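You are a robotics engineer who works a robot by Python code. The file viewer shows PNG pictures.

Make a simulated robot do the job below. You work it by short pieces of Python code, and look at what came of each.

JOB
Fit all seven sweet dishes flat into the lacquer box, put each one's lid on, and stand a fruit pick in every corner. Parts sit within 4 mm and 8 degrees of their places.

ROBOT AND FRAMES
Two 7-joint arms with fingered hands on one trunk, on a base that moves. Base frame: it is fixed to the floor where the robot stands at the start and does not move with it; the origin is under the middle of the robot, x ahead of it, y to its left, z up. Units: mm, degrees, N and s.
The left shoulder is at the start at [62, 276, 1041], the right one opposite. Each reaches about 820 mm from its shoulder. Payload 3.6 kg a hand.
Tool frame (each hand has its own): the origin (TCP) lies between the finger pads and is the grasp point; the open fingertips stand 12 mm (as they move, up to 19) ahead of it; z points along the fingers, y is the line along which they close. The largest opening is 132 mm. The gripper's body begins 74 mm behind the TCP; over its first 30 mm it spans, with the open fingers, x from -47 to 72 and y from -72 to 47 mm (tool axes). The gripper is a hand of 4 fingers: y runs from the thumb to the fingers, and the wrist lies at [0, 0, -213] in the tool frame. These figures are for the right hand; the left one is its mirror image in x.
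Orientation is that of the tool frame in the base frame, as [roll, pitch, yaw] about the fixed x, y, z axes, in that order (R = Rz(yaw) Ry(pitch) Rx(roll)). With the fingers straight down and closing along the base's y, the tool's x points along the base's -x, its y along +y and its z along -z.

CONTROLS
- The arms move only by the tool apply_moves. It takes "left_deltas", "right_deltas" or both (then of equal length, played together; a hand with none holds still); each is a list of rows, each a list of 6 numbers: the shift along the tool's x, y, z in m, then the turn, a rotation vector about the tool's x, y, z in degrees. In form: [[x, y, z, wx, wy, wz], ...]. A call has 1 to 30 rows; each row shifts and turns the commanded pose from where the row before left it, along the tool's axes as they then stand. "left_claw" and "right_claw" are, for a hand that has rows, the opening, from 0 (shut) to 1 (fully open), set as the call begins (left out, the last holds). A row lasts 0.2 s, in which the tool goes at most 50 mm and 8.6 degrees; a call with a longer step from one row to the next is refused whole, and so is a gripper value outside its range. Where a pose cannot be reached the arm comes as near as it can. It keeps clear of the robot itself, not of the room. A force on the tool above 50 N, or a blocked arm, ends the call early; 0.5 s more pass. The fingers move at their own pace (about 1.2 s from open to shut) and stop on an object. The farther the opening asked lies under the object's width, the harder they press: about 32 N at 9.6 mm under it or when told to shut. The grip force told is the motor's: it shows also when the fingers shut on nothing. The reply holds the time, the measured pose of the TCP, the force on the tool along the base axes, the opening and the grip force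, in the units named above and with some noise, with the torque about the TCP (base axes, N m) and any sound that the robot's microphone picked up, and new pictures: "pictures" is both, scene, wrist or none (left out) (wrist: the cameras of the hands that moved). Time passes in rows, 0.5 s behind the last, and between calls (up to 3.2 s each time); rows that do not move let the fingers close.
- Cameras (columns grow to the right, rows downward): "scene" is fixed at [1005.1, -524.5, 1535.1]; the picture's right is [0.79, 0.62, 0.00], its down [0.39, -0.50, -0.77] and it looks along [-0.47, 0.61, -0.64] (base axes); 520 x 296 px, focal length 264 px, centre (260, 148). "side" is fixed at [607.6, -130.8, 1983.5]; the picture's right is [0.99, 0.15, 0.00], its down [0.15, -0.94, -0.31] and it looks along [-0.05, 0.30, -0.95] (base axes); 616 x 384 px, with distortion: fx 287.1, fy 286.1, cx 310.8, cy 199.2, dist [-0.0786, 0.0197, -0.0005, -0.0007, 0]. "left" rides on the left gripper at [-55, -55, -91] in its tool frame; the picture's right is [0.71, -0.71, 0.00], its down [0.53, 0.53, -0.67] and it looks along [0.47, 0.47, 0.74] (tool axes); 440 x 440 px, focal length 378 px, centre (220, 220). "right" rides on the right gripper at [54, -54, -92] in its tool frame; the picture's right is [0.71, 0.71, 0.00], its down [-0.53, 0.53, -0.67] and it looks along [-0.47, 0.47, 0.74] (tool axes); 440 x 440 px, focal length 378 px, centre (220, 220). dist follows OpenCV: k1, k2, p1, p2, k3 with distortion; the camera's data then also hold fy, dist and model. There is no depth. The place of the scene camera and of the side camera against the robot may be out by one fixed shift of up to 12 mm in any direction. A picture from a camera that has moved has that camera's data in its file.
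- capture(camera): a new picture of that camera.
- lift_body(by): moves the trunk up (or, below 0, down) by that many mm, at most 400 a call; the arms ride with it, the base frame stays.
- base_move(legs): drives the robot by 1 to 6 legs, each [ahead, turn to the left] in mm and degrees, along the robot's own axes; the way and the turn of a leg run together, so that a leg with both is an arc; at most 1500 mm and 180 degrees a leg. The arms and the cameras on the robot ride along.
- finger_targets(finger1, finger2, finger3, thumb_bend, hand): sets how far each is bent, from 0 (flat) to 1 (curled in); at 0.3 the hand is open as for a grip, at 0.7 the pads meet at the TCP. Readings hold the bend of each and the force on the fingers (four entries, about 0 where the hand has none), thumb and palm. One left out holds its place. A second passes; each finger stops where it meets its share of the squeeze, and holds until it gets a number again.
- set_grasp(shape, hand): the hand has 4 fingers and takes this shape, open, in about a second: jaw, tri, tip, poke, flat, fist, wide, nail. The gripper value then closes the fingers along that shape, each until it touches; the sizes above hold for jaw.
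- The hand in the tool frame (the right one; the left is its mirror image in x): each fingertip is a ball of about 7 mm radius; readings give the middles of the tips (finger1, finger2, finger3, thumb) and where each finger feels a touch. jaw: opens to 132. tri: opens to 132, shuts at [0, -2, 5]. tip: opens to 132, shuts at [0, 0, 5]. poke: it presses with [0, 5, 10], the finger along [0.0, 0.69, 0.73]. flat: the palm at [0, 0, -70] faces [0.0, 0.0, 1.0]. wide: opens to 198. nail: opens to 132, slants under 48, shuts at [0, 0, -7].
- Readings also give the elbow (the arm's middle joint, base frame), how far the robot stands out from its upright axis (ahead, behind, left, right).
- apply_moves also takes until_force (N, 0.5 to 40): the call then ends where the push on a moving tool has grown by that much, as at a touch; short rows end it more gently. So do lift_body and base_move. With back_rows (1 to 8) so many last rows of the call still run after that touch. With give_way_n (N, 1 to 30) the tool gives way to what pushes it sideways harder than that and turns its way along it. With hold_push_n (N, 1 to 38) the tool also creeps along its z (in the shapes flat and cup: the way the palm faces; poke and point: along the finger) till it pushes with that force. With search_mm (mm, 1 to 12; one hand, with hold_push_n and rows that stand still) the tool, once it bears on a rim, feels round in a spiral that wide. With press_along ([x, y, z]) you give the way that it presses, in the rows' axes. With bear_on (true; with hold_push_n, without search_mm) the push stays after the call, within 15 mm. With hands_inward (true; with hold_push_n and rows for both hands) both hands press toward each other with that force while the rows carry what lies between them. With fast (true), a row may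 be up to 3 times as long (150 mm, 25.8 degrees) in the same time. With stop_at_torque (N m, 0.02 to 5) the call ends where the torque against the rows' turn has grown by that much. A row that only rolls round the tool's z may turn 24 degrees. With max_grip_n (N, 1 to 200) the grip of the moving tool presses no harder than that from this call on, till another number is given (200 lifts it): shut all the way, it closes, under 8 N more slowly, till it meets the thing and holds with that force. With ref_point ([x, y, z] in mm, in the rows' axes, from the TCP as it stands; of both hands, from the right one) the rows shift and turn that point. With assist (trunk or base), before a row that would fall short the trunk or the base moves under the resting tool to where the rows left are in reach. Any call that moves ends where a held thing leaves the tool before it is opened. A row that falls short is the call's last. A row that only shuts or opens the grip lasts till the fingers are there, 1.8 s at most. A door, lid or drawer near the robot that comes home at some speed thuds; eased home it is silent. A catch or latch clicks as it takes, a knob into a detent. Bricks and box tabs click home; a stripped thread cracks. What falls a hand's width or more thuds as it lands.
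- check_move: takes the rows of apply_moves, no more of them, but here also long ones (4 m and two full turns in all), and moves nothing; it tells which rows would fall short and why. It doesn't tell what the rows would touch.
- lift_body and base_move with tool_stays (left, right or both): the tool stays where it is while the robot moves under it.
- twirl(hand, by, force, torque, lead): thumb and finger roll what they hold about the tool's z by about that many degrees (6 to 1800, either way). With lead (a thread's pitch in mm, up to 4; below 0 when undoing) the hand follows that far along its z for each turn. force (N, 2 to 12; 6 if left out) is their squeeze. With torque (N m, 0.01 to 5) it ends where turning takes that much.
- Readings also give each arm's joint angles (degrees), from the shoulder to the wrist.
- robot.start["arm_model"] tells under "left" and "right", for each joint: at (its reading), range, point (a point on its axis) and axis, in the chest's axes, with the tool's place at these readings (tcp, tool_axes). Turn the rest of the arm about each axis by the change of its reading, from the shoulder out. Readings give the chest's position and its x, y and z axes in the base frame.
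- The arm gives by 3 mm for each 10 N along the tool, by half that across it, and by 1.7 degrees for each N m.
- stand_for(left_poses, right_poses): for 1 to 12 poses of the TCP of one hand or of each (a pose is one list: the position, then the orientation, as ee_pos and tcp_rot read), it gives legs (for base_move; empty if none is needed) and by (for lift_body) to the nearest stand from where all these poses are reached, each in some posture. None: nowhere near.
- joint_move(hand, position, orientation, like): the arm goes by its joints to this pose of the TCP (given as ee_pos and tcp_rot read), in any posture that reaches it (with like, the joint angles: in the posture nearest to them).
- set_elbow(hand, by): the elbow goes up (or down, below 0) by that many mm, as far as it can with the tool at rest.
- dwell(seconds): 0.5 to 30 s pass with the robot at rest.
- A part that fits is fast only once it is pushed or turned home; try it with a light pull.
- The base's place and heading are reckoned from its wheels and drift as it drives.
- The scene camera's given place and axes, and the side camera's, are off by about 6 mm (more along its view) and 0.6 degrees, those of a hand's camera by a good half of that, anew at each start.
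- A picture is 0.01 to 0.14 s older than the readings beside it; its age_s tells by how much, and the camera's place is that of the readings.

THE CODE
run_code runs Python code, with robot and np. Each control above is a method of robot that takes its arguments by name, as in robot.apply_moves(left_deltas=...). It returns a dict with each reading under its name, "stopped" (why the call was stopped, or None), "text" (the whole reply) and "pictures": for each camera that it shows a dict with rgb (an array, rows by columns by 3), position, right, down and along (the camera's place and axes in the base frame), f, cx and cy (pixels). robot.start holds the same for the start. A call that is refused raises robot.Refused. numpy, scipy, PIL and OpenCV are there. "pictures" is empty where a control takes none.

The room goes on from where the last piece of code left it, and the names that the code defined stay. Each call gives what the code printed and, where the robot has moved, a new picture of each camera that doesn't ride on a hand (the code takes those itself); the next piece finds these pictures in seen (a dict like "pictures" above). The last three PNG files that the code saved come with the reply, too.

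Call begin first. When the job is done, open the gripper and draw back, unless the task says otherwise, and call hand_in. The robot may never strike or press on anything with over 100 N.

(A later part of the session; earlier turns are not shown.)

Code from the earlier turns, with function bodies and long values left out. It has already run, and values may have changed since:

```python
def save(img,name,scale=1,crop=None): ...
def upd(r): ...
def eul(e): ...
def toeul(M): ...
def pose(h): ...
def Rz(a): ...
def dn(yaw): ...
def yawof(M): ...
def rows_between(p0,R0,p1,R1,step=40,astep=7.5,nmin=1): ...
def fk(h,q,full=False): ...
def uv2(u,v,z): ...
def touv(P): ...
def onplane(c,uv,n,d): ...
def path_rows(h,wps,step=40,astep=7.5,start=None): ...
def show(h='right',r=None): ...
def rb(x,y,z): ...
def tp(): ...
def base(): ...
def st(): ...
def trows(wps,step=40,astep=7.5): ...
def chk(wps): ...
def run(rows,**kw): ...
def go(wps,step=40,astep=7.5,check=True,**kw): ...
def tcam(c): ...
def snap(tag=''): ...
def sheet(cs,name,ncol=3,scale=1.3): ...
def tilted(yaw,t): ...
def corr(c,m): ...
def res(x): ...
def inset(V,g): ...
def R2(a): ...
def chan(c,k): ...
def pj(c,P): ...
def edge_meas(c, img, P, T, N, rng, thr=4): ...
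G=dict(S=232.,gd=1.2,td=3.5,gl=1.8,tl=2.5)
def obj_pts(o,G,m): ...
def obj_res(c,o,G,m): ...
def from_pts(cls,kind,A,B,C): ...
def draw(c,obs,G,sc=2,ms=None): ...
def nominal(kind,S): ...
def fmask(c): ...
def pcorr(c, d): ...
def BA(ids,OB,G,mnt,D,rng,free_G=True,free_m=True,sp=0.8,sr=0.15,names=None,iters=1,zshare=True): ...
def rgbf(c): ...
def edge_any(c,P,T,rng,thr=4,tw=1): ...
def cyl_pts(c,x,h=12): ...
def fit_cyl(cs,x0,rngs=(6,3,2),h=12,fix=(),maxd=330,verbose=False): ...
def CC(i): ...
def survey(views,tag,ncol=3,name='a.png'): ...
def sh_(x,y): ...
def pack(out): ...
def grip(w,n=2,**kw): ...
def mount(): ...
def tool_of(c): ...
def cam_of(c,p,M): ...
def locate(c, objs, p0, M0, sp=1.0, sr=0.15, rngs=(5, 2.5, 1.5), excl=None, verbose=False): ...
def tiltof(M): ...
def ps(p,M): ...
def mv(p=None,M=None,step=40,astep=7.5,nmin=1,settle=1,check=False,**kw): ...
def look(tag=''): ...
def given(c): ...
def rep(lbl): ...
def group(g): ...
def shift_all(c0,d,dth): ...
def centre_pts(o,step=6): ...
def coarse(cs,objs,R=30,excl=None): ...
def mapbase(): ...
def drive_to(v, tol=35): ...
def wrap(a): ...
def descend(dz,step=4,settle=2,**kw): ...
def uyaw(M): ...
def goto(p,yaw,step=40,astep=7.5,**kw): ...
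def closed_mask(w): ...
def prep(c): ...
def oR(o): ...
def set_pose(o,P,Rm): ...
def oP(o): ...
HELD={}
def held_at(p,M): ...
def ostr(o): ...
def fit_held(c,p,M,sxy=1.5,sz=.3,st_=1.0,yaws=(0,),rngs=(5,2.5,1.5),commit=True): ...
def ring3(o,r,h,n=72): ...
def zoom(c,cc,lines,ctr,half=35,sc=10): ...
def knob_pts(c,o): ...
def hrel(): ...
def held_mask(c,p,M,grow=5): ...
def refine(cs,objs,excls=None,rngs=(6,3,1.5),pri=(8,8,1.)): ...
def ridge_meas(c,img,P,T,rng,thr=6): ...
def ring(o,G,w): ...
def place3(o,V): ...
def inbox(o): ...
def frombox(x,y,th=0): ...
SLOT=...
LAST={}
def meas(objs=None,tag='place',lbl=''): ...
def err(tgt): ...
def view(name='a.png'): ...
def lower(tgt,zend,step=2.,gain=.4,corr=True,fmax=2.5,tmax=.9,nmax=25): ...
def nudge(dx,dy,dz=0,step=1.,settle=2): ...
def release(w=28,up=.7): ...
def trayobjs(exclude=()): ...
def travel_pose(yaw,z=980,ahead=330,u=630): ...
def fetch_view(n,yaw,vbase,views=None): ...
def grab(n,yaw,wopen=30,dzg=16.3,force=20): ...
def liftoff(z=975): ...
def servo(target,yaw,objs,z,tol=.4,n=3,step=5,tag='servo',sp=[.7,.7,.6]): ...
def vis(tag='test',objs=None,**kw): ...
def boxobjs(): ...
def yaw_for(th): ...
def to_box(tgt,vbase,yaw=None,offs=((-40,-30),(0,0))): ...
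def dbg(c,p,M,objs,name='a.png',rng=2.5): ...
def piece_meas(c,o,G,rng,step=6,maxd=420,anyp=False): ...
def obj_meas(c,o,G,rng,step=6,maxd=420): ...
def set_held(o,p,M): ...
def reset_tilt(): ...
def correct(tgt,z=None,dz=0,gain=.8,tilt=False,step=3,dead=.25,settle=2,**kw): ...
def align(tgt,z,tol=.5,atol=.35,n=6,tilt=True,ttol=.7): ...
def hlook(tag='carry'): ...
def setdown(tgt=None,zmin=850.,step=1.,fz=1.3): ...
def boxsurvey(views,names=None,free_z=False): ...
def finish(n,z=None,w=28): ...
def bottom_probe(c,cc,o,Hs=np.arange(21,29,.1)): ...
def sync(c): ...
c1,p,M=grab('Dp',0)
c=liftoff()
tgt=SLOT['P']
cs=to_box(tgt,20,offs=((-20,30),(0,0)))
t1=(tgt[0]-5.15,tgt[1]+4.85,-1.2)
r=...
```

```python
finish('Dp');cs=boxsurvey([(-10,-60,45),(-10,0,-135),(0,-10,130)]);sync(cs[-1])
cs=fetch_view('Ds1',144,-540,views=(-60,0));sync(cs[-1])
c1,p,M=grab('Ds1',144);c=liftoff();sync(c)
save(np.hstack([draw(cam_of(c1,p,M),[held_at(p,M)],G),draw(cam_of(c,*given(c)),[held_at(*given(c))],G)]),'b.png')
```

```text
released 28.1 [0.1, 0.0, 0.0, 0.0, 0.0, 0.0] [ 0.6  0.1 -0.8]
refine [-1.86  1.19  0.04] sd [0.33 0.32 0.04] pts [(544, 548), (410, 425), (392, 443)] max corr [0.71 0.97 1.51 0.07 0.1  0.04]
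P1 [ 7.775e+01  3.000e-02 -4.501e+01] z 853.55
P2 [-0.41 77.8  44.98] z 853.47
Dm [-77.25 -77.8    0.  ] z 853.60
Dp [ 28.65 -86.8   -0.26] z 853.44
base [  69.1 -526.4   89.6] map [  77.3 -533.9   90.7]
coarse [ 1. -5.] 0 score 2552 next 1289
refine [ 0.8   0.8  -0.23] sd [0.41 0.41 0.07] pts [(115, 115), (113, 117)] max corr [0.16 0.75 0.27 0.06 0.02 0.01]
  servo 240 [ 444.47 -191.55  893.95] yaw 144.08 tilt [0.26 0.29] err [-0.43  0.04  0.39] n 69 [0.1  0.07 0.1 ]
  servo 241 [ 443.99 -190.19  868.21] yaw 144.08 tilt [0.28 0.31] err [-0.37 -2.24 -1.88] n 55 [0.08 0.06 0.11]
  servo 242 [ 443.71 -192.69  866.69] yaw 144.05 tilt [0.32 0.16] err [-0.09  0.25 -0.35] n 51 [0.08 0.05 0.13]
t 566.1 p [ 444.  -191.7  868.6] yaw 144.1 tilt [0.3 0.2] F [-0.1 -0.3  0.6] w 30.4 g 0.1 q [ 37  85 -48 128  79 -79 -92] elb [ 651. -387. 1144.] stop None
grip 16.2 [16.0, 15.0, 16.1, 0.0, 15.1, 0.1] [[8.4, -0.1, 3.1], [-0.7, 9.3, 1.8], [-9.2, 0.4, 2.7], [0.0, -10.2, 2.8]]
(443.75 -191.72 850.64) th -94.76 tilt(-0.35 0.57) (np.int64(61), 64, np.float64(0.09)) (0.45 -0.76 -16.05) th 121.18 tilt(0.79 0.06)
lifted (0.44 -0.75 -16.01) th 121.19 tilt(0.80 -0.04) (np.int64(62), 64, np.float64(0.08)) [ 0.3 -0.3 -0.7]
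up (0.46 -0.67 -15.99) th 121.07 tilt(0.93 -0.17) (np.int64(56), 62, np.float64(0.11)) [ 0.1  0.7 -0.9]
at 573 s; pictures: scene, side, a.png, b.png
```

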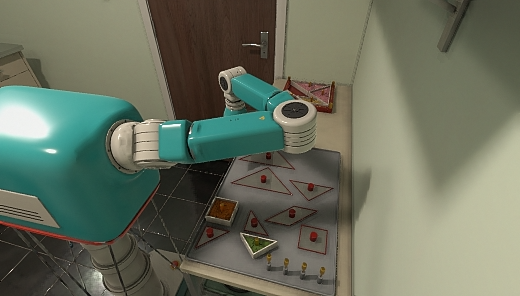

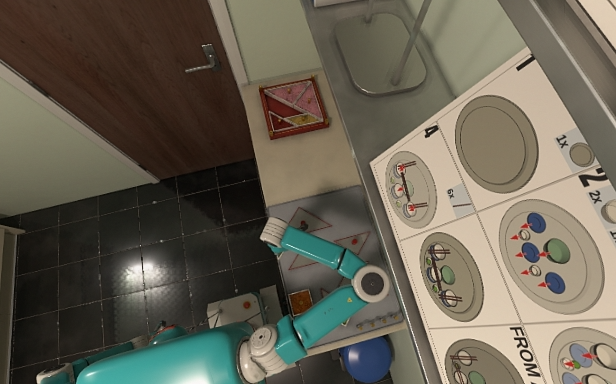

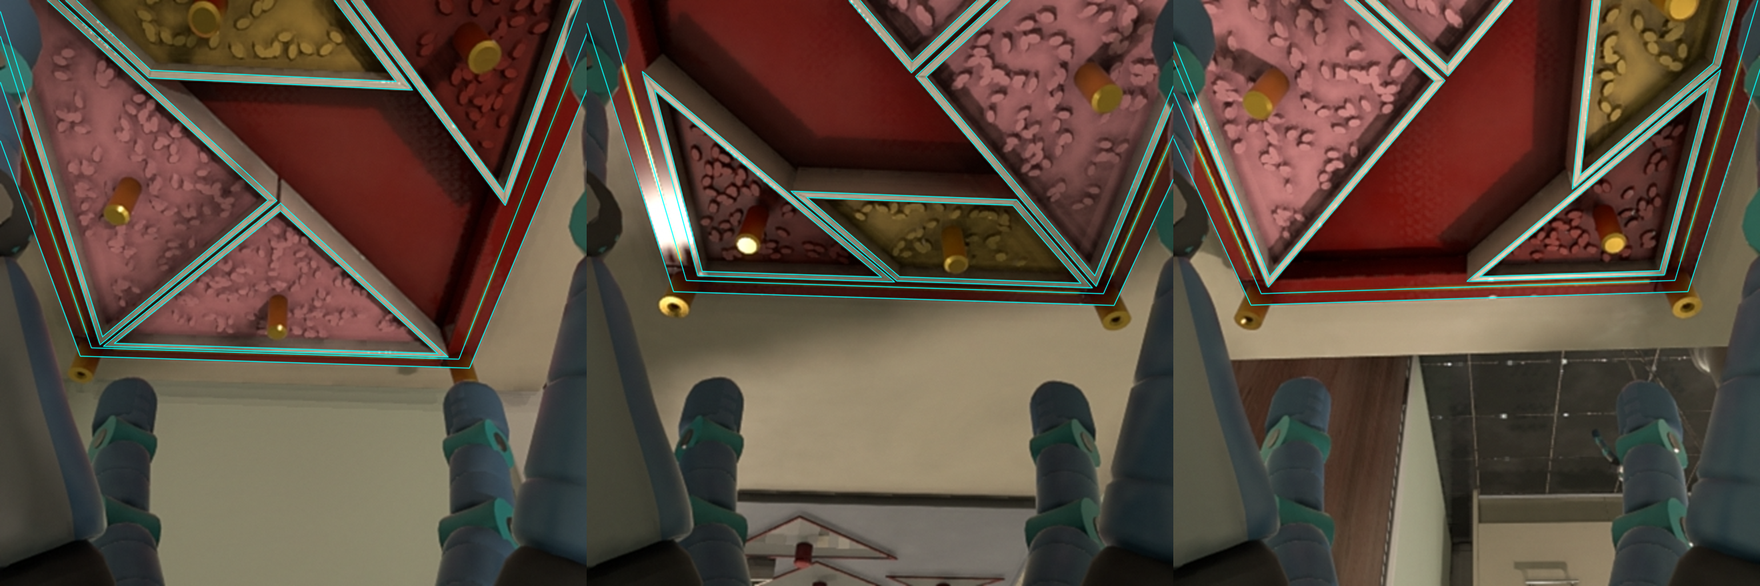

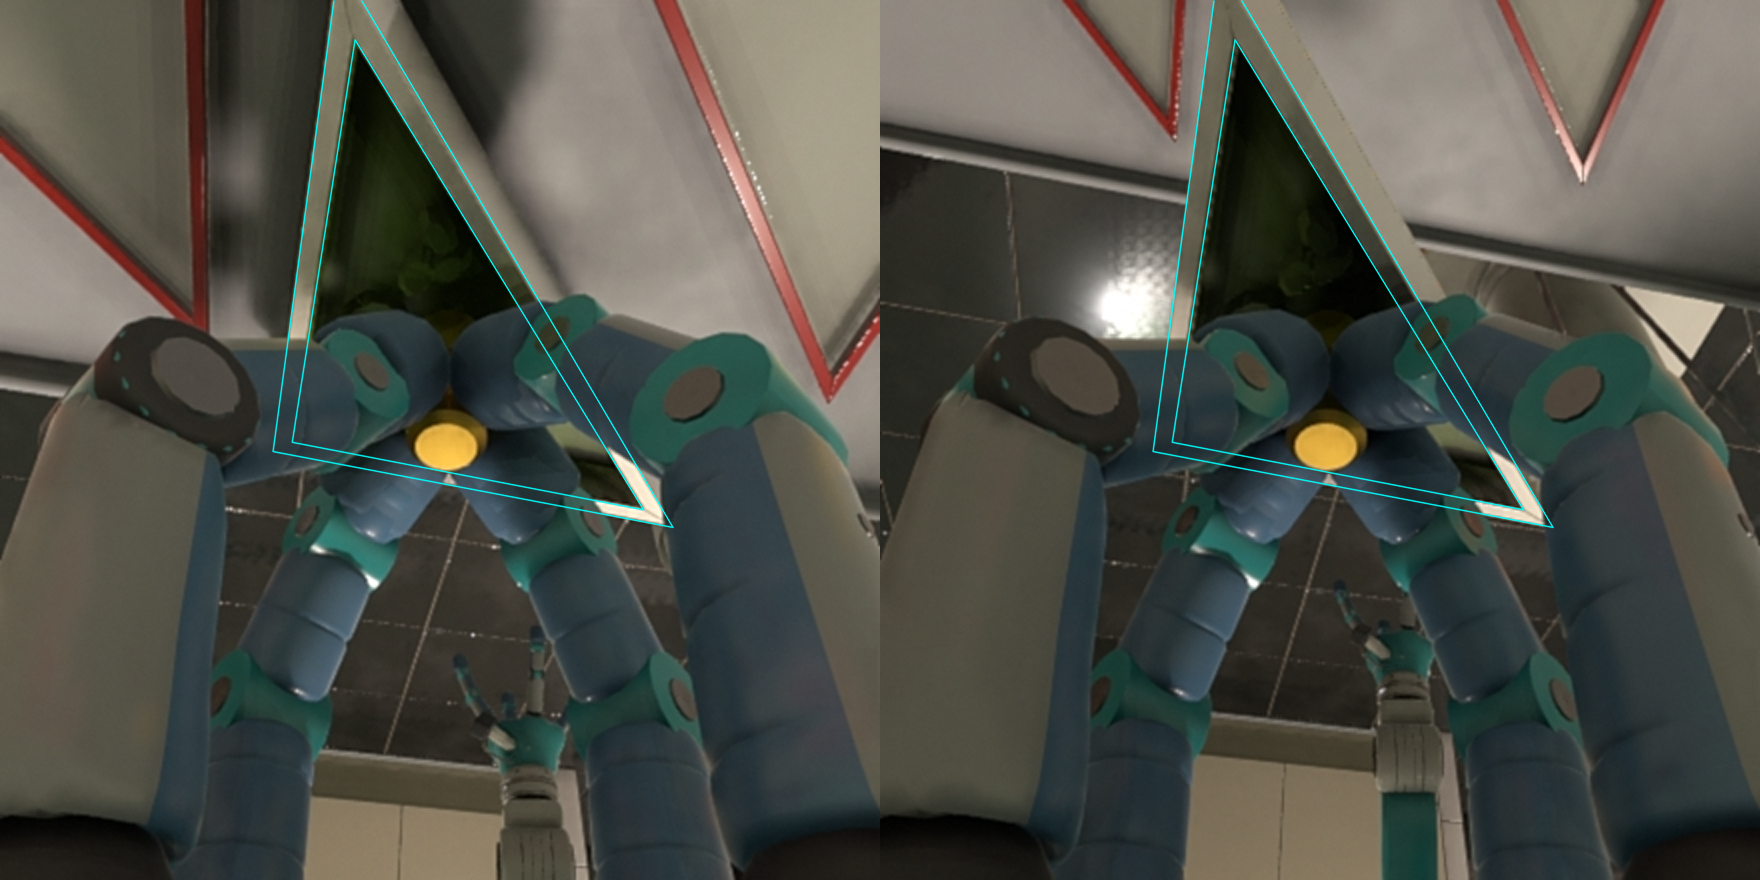

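```python
def poly_in_box(o,ib=None):
    ib=inbox(o) if ib is None else ib;return ring(o,G,0)[:,:2]@R2(ib[2]).T+ib[:2]
def sep(A,B):
    best=-1e9
    for P,Q in((A,B),(B,A)):
        E=np.roll(P,-1,0)-P;N=np.c_[E[:,1],-E[:,0]]/np.linalg.norm(E,axis=1,keepdims=True)
        best=max(best,max(((Q-P[k])@N[k]).min() for k in range(len(P))))
    return best
def gaps(ib,o=None):
    o=o or HELD['o'];A=poly_in_box(o,np.array(ib,float));g={'wall':round(116.0-abs(A).max(),2)}
    for q in boxobjs():
        if q['cls']=='dish' and q['name']!=o['name']:
            s=sep(A,poly_in_box(q))
            if s<9: g[q['name']]=round(s,2)
    return {k:float(v) for k,v in g.items()}
tgt=SLOT['Smid'];t1=(tgt[0]-5.3,tgt[1]+4.7,-137);t3=(0.3,tgt[1]-.8,-135);print(gaps(t1),gaps(t3))
cs=to_box(t1,70,offs=((20,20),(0,0)))
meas();print(align(t1,900,tol=1.5,atol=.9,ttol=1.2));print(align(t1,882,tol=.6,atol=.7,ttol=1.2));print(gaps(LAST['ib']));view()
```

```text
{'wall': 53.67, 'P1': 1.39, 'P2': 0.86, 'Dm': 3.12, 'Dp': 4.05} {'wall': 57.94, 'P1': 1.99, 'P2': 2.74, 'Dm': 2.22, 'Dp': 0.02}
turned (0.55 -0.31 -16.11) th 120.93 tilt(1.45 -0.22) (np.int64(48), 62, np.float64(0.09))
t 578.2 p [ 631.4 -205.5  976. ] yaw 99.3 tilt [0.1 0.1] F [ 0.3 -0.7 -1. ] w 15.9 g 20.1 q [ 30 116 -44 109 111 -70 -92] elb [ 641. -485. 1278.] stop None
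base [84.9 48.2 88.8] map [79.6 43.6 90.1]
(0.37 -0.85 -16.11) th 120.87 tilt(1.69 0.11) (np.int64(59), 64, np.float64(0.1))
coarse [ 3.  -1.5] -0.7 score 2353 next 1073
refine [ 0.19 -0.29  0.43] sd [0.4  0.4  0.06] pts [(146, 146), (124, 125)] max corr [0.11 0.35 0.38 0.06 0.05 0.04]
t 586.0 p [641.1 397.  944.2] yaw 99.4 tilt [0.1 0.1] F [ 0.  -0.4 -1.1] w 15.5 g 19.6 q [ 32 103 -41 102 101 -76 -89] elb [ 666.  111. 1220.] stop None
#249 box(-8.88 -32.53) th -137.30 z 928.01 tilt(-0.41 1.83) | n 124 sd [0.11 0.09 0.13 0.03] hq (59, 64)| hz 16.11 F [ 0.  -0.4 -1.1]
#250 box(-6.53 -32.33) th -136.82 z 899.80 tilt(-0.22 0.56) | n 128 sd [0.15 0.08 0.2  0.05] hq (52, 63)| hz 16.13 F [ 0.6 -0.3 -0.9]
#251 box(-5.87 -33.87) th -136.81 z 899.94 tilt(-0.20 0.69) | n 134 sd [0.13 0.08 0.17 0.04] hq (58, 64)| hz 16.13 F [-0.3 -0.1 -1.4]
True
#252 box(-4.97 -33.07) th -136.81 z 881.62 tilt(-0.02 0.54) | n 116 sd [0.08 0.07 0.1  0.04] hq (63, 66)| hz 16.20 F [-0.   0.2 -0.7]
#253 box(-5.48 -34.01) th -136.78 z 880.78 tilt(0.02 0.57) | n 122 sd [0.08 0.07 0.09 0.04] hq (65, 67)| hz 16.22 F [-0.3 -0.3 -0.5]
#254 box(-5.42 -33.48) th -136.82 z 882.93 tilt(0.17 0.30) | n 122 sd [0.08 0.07 0.1  0.04] hq (64, 67)| hz 16.21 F [-0.5 -1.  -0.9]
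True
{'wall': 53.6, 'P1': 1.27, 'P2': 0.75, 'Dm': 3.22, 'Dp': 4.62}
at 593 s; pictures: scene, side, b.png, a.png
```

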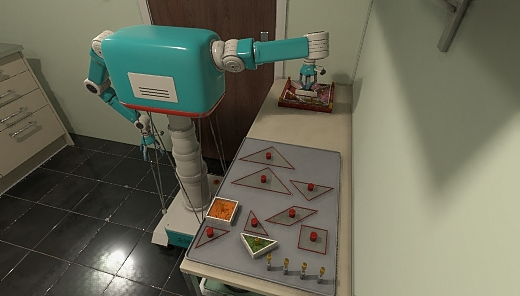

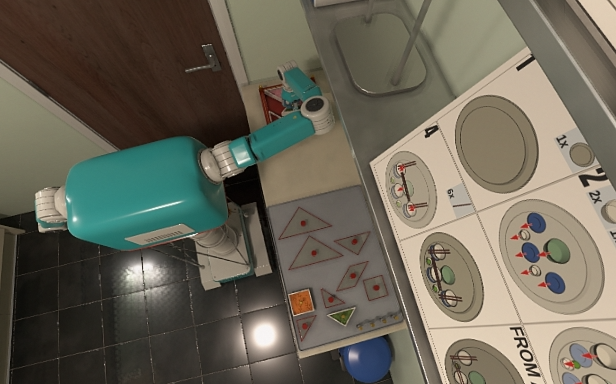

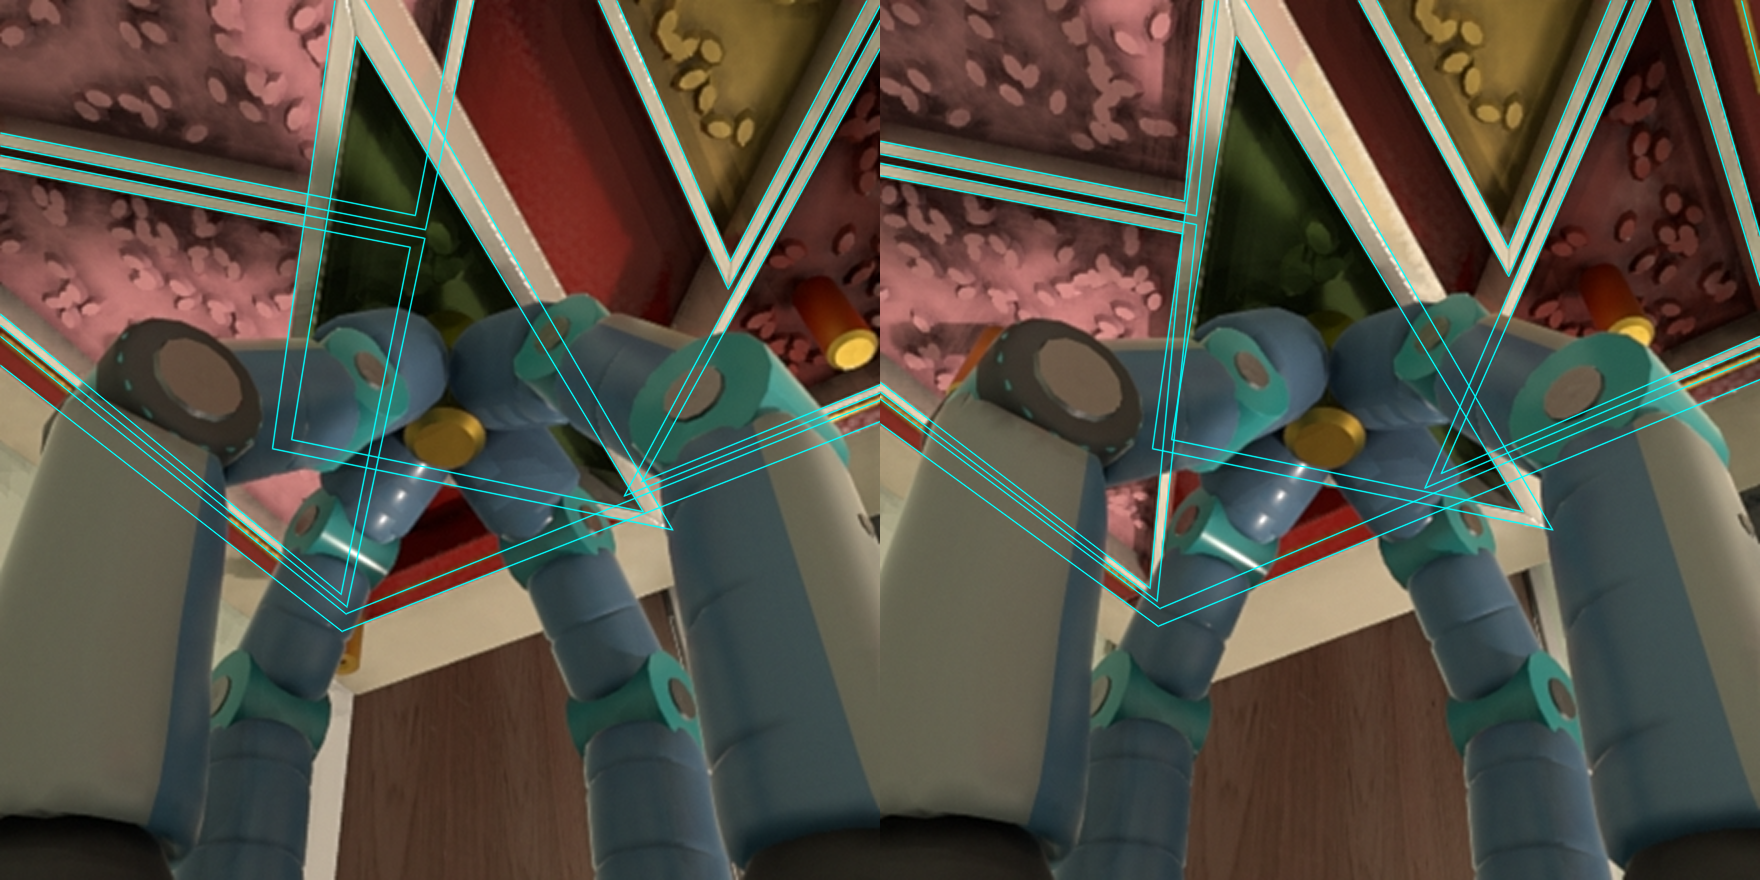

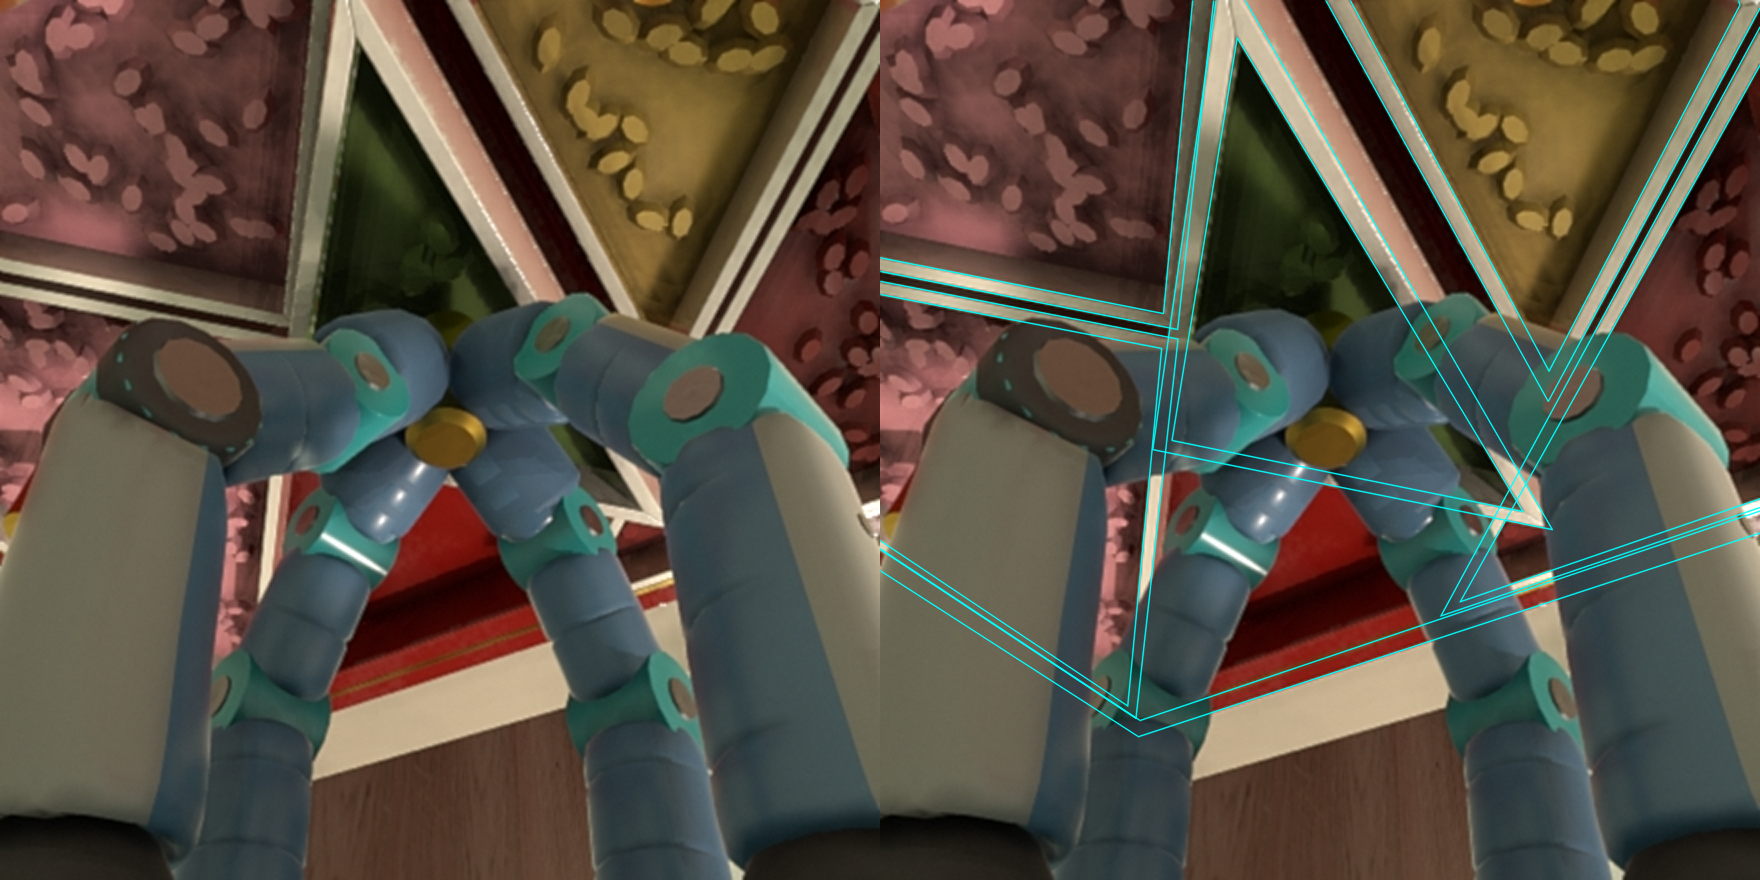

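```python
t1=(tgt[0]-6.2,tgt[1]+3.9,-137);print(gaps(t1))
print(align(t1,882,tol=.5,atol=.7,ttol=1.2),gaps(LAST['ib']))
r=lower(t1,873,step=2,tmax=1.6);print(r)
if r=='depth': r=lower(t1,855.5,step=4,tmax=2.);print(r)
if r=='depth':
    t3=(0.6,tgt[1]-.6,-135.2);print(gaps(t3))
    align((t3[0]-2,t3[1]+1.7,-135.2),855,tol=1.,atol=.6,tilt=False,n=2)
    print(align(t3,855,tol=.5,atol=.5,tilt=False,n=3));setdown(t3);print(gaps(LAST['ib']))
view()
```

```text
{'wall': 52.77, 'P1': 2.59, 'P2': 2.06, 'Dm': 1.92, 'Dp': 3.25}
#255 box(-5.84 -34.94) th -136.80 z 882.00 tilt(0.16 0.32) | n 123 sd [0.08 0.07 0.09 0.04] hq (65, 67)| hz 16.17 F [ 0.6 -1.2 -1. ]
True {'wall': 53.19, 'P1': 2.58, 'P2': 2.09, 'Dm': 1.88, 'Dp': 3.19}
#256 box(-6.19 -35.25) th -136.84 z 880.25 tilt(0.28 0.52) | n 122 sd [0.08 0.07 0.09 0.04] hq (65, 67)| hz 16.18 F [ 0.7 -0.1 -0.8]
#257 box(-6.69 -34.37) th -136.85 z 878.29 tilt(0.33 0.46) | n 122 sd [0.08 0.06 0.09 0.04] hq (63, 67)| hz 16.21 F [-0.2 -0.6 -0.6]
#258 box(-7.42 -34.52) th -136.86 z 876.02 tilt(0.40 0.56) | n 118 sd [0.07 0.07 0.08 0.04] hq (63, 66)| hz 16.20 F [ 0.3  0.2 -0.4]
#259 box(-6.05 -34.36) th -136.85 z 874.05 tilt(0.27 0.51) | n 118 sd [0.07 0.06 0.08 0.04] hq (64, 67)| hz 16.20 F [-0.3 -0.1 -0.5]
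#260 box(-5.61 -35.09) th -136.86 z 873.19 tilt(0.19 0.51) | n 116 sd [0.07 0.06 0.08 0.04] hq (63, 67)| hz 16.16 F [-0.7 -0.4 -1.3]
depth
#261 box(-5.88 -36.11) th -136.82 z 869.98 tilt(0.13 0.53) | n 111 sd [0.08 0.07 0.08 0.04] hq (66, 67)| hz 16.16 F [-0.8 -0.5 -1.5]
#262 box(-7.20 -34.11) th -136.85 z 864.76 tilt(0.08 0.55) | n 109 sd [0.07 0.06 0.08 0.04] hq (64, 66)| hz 16.17 F [-0.6 -0.2 -0.1]
#263 box(-5.60 -34.36) th -136.87 z 862.00 tilt(0.13 0.44) | n 107 sd [0.07 0.06 0.08 0.04] hq (64, 67)| hz 16.15 F [-0.1  0.2 -0.6]
#264 box(-5.77 -35.43) th -136.84 z 858.14 tilt(0.15 0.44) | n 92 sd [0.13 0.15 0.09 0.04] hq (65, 67)| hz 16.15 F [ 0.6 -0.2 -0.3]
#265 box(-6.92 -34.52) th -136.90 z 854.80 tilt(-0.07 0.85) | n 88 sd [0.14 0.17 0.09 0.04] hq (63, 67)| hz 16.05 F [-0.9  0.3 -1.3]
depth
{'wall': 57.94, 'P1': 1.56, 'P2': 2.91, 'Dm': 2.67, 'Dp': 0.42}
#266 box(-1.46 -37.14) th -135.88 z 854.90 tilt(-0.05 0.77) | n 89 sd [0.13 0.16 0.1  0.04] hq (62, 68)| hz 16.07 F [ 1.   0.1 -0.3]
#267 box(-1.58 -36.55) th -135.37 z 854.99 tilt(-0.12 0.85) | n 89 sd [0.13 0.16 0.1  0.04] hq (63, 67)| hz 16.06 F [ 0.4  0.5 -1.1]
#268 box(0.19 -38.54) th -135.37 z 854.90 tilt(-0.15 0.86) | n 87 sd [0.15 0.17 0.09 0.04] hq (63, 67)| hz 16.06 F [ 0.9  0.1 -0.4]
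#269 box(0.21 -38.47) th -135.38 z 854.89 tilt(-0.07 0.57) | n 87 sd [0.15 0.17 0.09 0.04] hq (64, 67)| hz 16.13 F [-0.2  0.2 -0.6]
#270 box(0.33 -39.69) th -135.38 z 855.03 tilt(0.09 0.37) | n 82 sd [0.27 0.29 0.09 0.04] hq (64, 67)| hz 16.18 F [ 0.  -0.4 -1.1]
False
#271 box(-0.14 -38.94) th -135.38 z 853.67 tilt(-0.06 0.41) | n 85 sd [0.16 0.19 0.09 0.04] hq (61, 67)| hz 16.18 F [ 0.2 -0.8 -0.2]
#272 box(0.04 -39.26) th -135.32 z 853.22 tilt(-0.04 0.08) | n 83 sd [0.16 0.18 0.09 0.04] hq (64, 67)| hz 16.18 F [-0.6  0.9  0.6]
#273 box(0.20 -39.65) th -135.25 z 853.22 tilt(0.00 0.05) | n 79 sd [0.16 0.19 0.09 0.05] hq (63, 67)| hz 16.13 F [-1.4  1.4  2.1]
{'wall': 57.41, 'P1': 2.15, 'P2': 3.0, 'Dm': 2.08, 'Dp': -0.01}
at 620 s; pictures: scene, side, a.png
```

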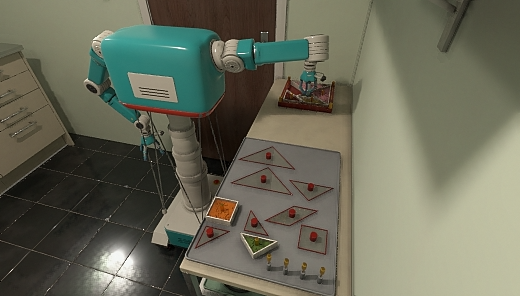

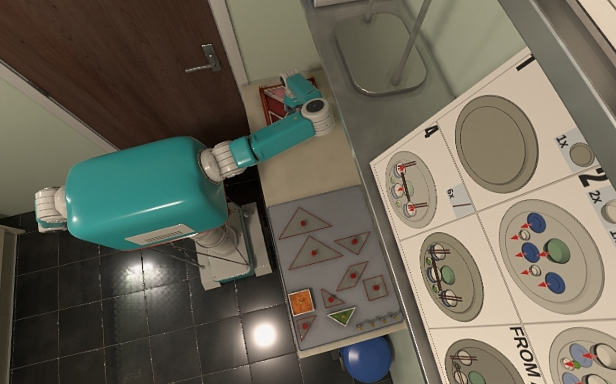

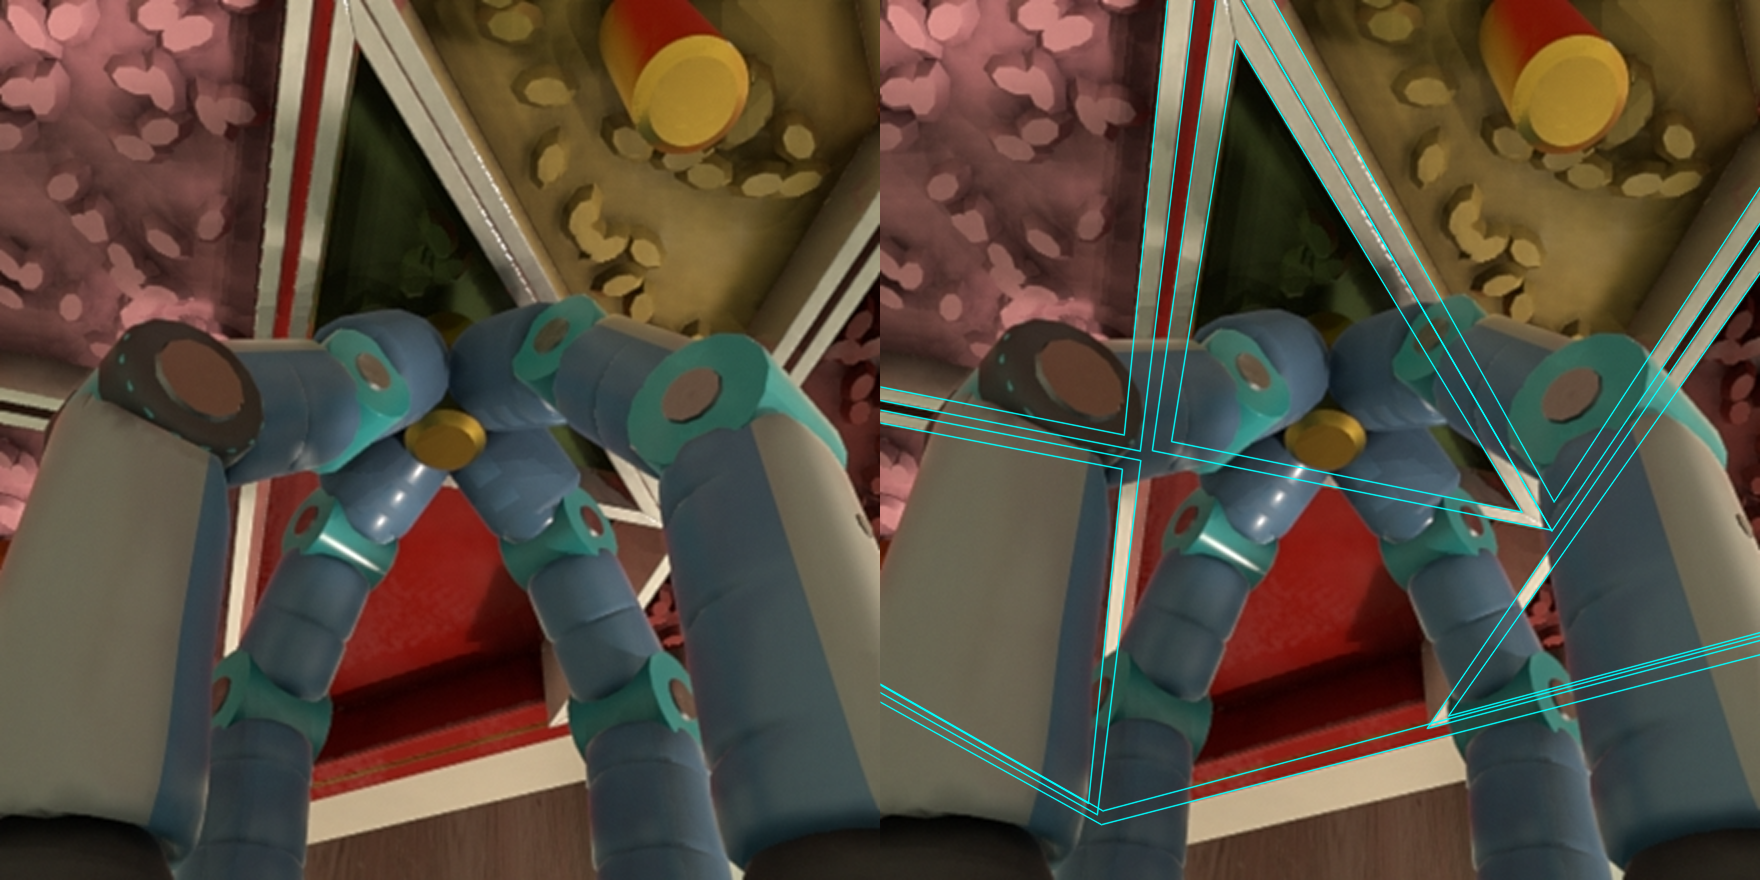

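```python
finish('Ds1');cs=boxsurvey([(-20,-40,45),(0,10,-135),(10,0,130)]);sync(cs[-1])
cs=fetch_view('Dq',-1,-750,views=(-60,0));sync(cs[-1])
c1,p,M=grab('Dq',-1);c=liftoff();sync(c)
save(np.hstack([draw(cam_of(c1,p,M),[held_at(p,M)],G),draw(cam_of(c,*given(c)),[held_at(*given(c))],G)]),'b.png')
```

```text
released 28.9 [0.0, 0.1, 0.0, 0.0, 0.1, 0.0] [ 0.3 -0.3  0.4]
refine [0.56 0.48 0.03] sd [0.33 0.32 0.04] pts [(476, 504), (472, 507), (449, 510)] max corr [0.4  0.45 0.61 0.07 0.07 0.15]
P1 [ 77.72   0.25 -44.97] z 853.48
P2 [-0.51 77.98 44.98] z 853.41
Dm [-7.723e+01 -7.765e+01  1.000e-02] z 853.71
Ds1 [-6.0000e-02 -3.9090e+01 -1.3524e+02] z 853.18
Dp [ 28.67 -86.85  -0.24] z 853.12
base [  62.4 -733.8   87.9] map [  75.8 -739.9   89.4]
coarse [2.5 1. ] 0 score 9061 next 3142
refine [ 0.1   0.55 -0.11] sd [0.4  0.4  0.05] pts [(314, 317), (340, 342)] max corr [0.32 0.09 0.86 0.08 0.03 0.01]
  servo 279 [ 451.72 -401.97  892.34] yaw -0.95 tilt [ 0.17 -0.19] err [0.25 0.66 2.01] n 143 [0.06 0.06 0.12]
  servo 280 [ 451.84 -401.24  894.46] yaw -0.97 tilt [ 0.25 -0.25] err [ 0.12 -0.07 -0.11] n 141 [0.05 0.06 0.12]
  servo 281 [ 451.26 -400.59  868.35] yaw -0.98 tilt [ 0.19 -0.21] err [ 0.53  0.28 -2.  ] n 121 [0.05 0.05 0.11]
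  servo 282 [ 451.46 -400.11  866.8 ] yaw -0.97 tilt [ 0.25 -0.18] err [ 0.33 -0.2  -0.45] n 117 [0.05 0.05 0.1 ]
t 665.9 p [ 452.3 -399.2  868.2] yaw -1.0 tilt [ 0.2 -0.2] F [-0.2  0.1 -0.3] w 30.9 g 0.1 q [ 32  81 -41 125  78 -83  48] elb [ 641. -612. 1123.] stop None
grip 17.2 [14.4, 14.5, 14.8, 0.0, 14.5, 0.1] [[9.9, -0.2, 2.2], [0.2, 8.7, 2.5], [-8.5, -0.4, 1.8], [0.1, -10.4, 2.7]]
(451.64 -400.43 850.66) th -1.58 tilt(0.36 0.02) (np.int64(79), 83, np.float64(0.06)) (0.14 -0.39 -16.14) th -0.61 tilt(0.11 0.20)
lifted (0.13 -0.41 -16.07) th -0.60 tilt(0.07 0.24) (np.int64(78), 83, np.float64(0.07)) [-0.5  0.1 -0.8]
up (0.11 -0.37 -16.10) th -0.58 tilt(0.30 0.44) (np.int64(72), 81, np.float64(0.07)) [-0.8 -0.2 -1.1]
at 673 s; pictures: scene, side, a.png, b.png
```

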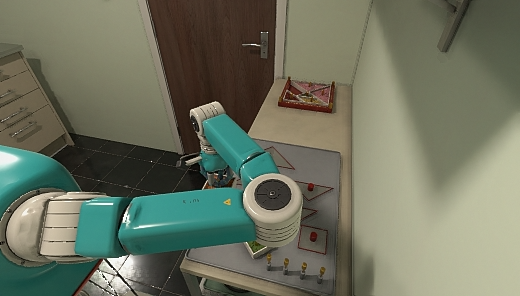

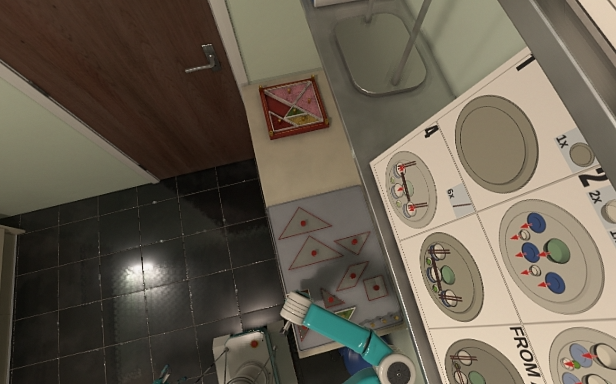

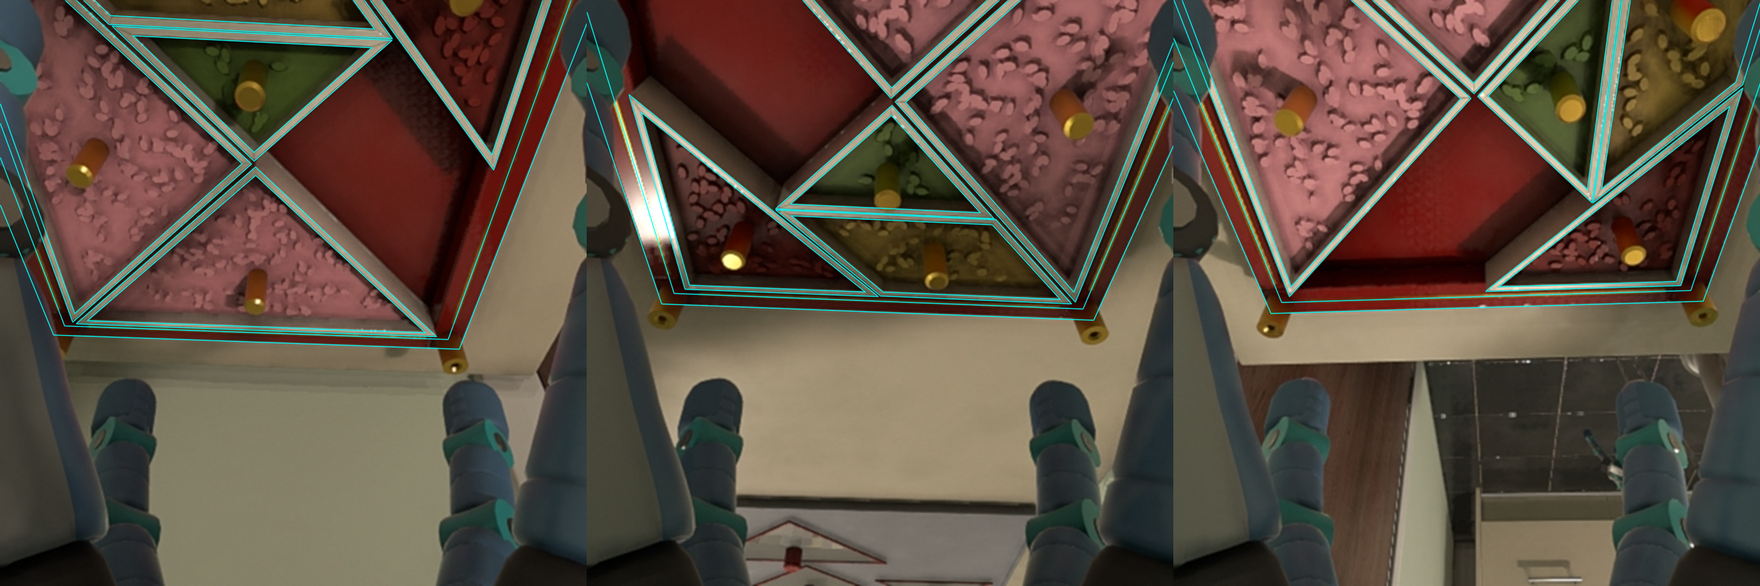

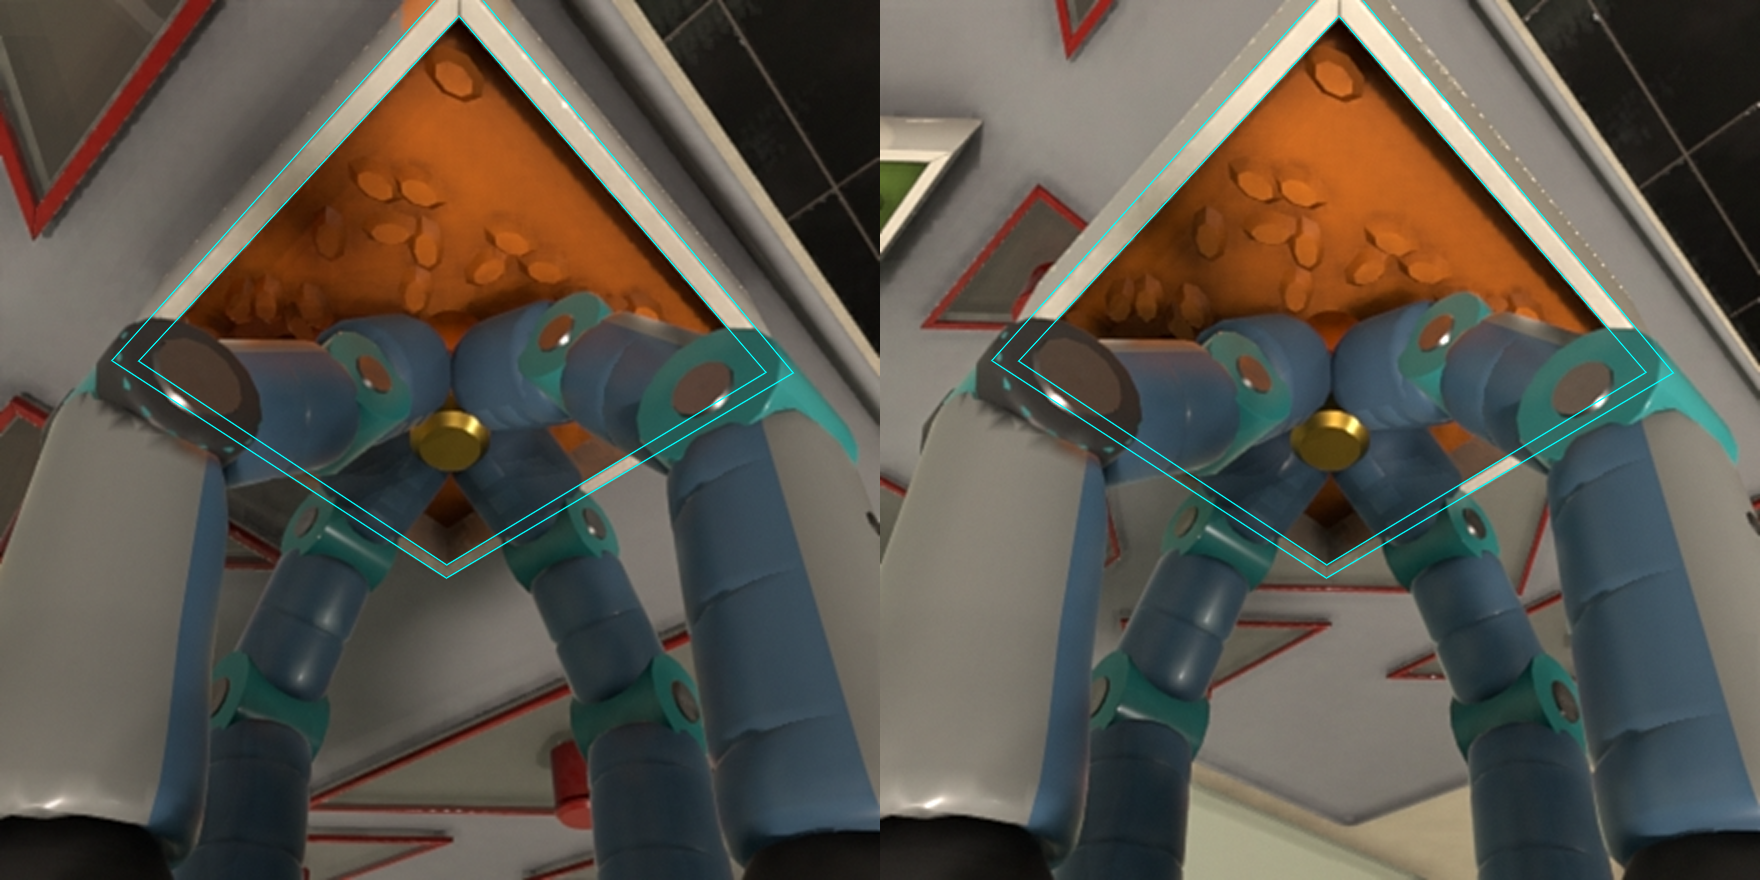

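```python
tgt=SLOT['Q'];t1=(tgt[0]-1.3,1.2,45);t2=(tgt[0]+.15,-.25,45);t3=(tgt[0]+.9,-.9,45);print(gaps(t1),gaps(t2),gaps(t3))
cs=to_box(t1,90,offs=((20,20),(0,0)))
meas();print(align(t1,900,tol=1.5,atol=.9,ttol=1.2));print(align(t1,881.5,tol=.5,atol=.35,ttol=.9));print(gaps(LAST['ib']));view()
```

```text
{'wall': -0.17, 'P1': 3.22, 'P2': 1.48, 'Dm': 1.54, 'Ds1': 3.07, 'Dp': 3.5} {'wall': 1.28, 'P1': 1.82, 'P2': 1.47, 'Dm': 1.54, 'Ds1': 1.02, 'Dp': 1.45} {'wall': 2.03, 'P1': 1.75, 'P2': 1.4, 'Dm': 1.61, 'Ds1': 0.03, 'Dp': 0.46}
turned (0.04 -0.31 -16.19) th -0.50 tilt(0.43 0.64) (np.int64(77), 81, np.float64(0.07))
t 677.5 p [ 631.5 -416.4  975. ] yaw 42.8 tilt [-0.3  0.3] F [-0.3 -1.  -1.1] w 17.2 g 20.2 q [ 22 112 -34 105 109 -73 -36] elb [ 637. -696. 1267.] stop None
base [82.3 63.4 88.4] map [70.9 55.2 90. ]
(0.08 -0.42 -15.93) th -0.49 tilt(0.36 -0.01) (np.int64(76), 82, np.float64(0.12))
coarse [ 4.5 -3. ] -0.7 score 2058 next 1258
refine [ 0.81 -0.04  0.39] sd [0.4  0.4  0.06] pts [(117, 117), (127, 127)] max corr [0.25 0.24 0.94 0.02 0.   0.05]
t 684.8 p [595.9 433.4 946. ] yaw 42.7 tilt [-0.2  0.2] F [ 0.1 -0.9 -1.3] w 17.2 g 19.9 q [ 33  92 -33 105  93 -86 -21] elb [ 674.  151. 1181.] stop None
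#289 box(-65.98 2.11) th 45.12 z 929.59 tilt(0.10 0.44) | n 126 sd [0.12 0.1  0.09 0.04] hq (75, 80)| hz 15.88 F [ 0.1 -0.9 -1.3]
#290 box(-60.39 1.44) th 45.65 z 899.07 tilt(-0.02 0.69) | n 127 sd [0.08 0.07 0.07 0.04] hq (74, 82)| hz 15.91 F [ 0.7 -0.5 -0.9]
True
#291 box(-59.93 2.09) th 45.21 z 881.29 tilt(0.16 0.09) | n 124 sd [0.06 0.05 0.07 0.04] hq (74, 81)| hz 15.86 F [-0.  -0.8 -1. ]
#292 box(-58.68 1.97) th 45.16 z 881.33 tilt(0.05 0.04) | n 120 sd [0.06 0.05 0.07 0.04] hq (78, 83)| hz 15.85 F [ 0.6 -1.  -1. ]
#293 box(-59.39 1.20) th 45.18 z 881.43 tilt(0.08 0.03) | n 123 sd [0.06 0.05 0.07 0.04] hq (74, 82)| hz 15.84 F [ 0.3  0.2 -1.8]
True
{'wall': -0.4, 'P1': 3.52, 'P2': 1.51, 'Dm': 1.27, 'Ds1': 3.11, 'Dp': 3.54}
at 690 s; pictures: scene, side, b.png, a.png
```

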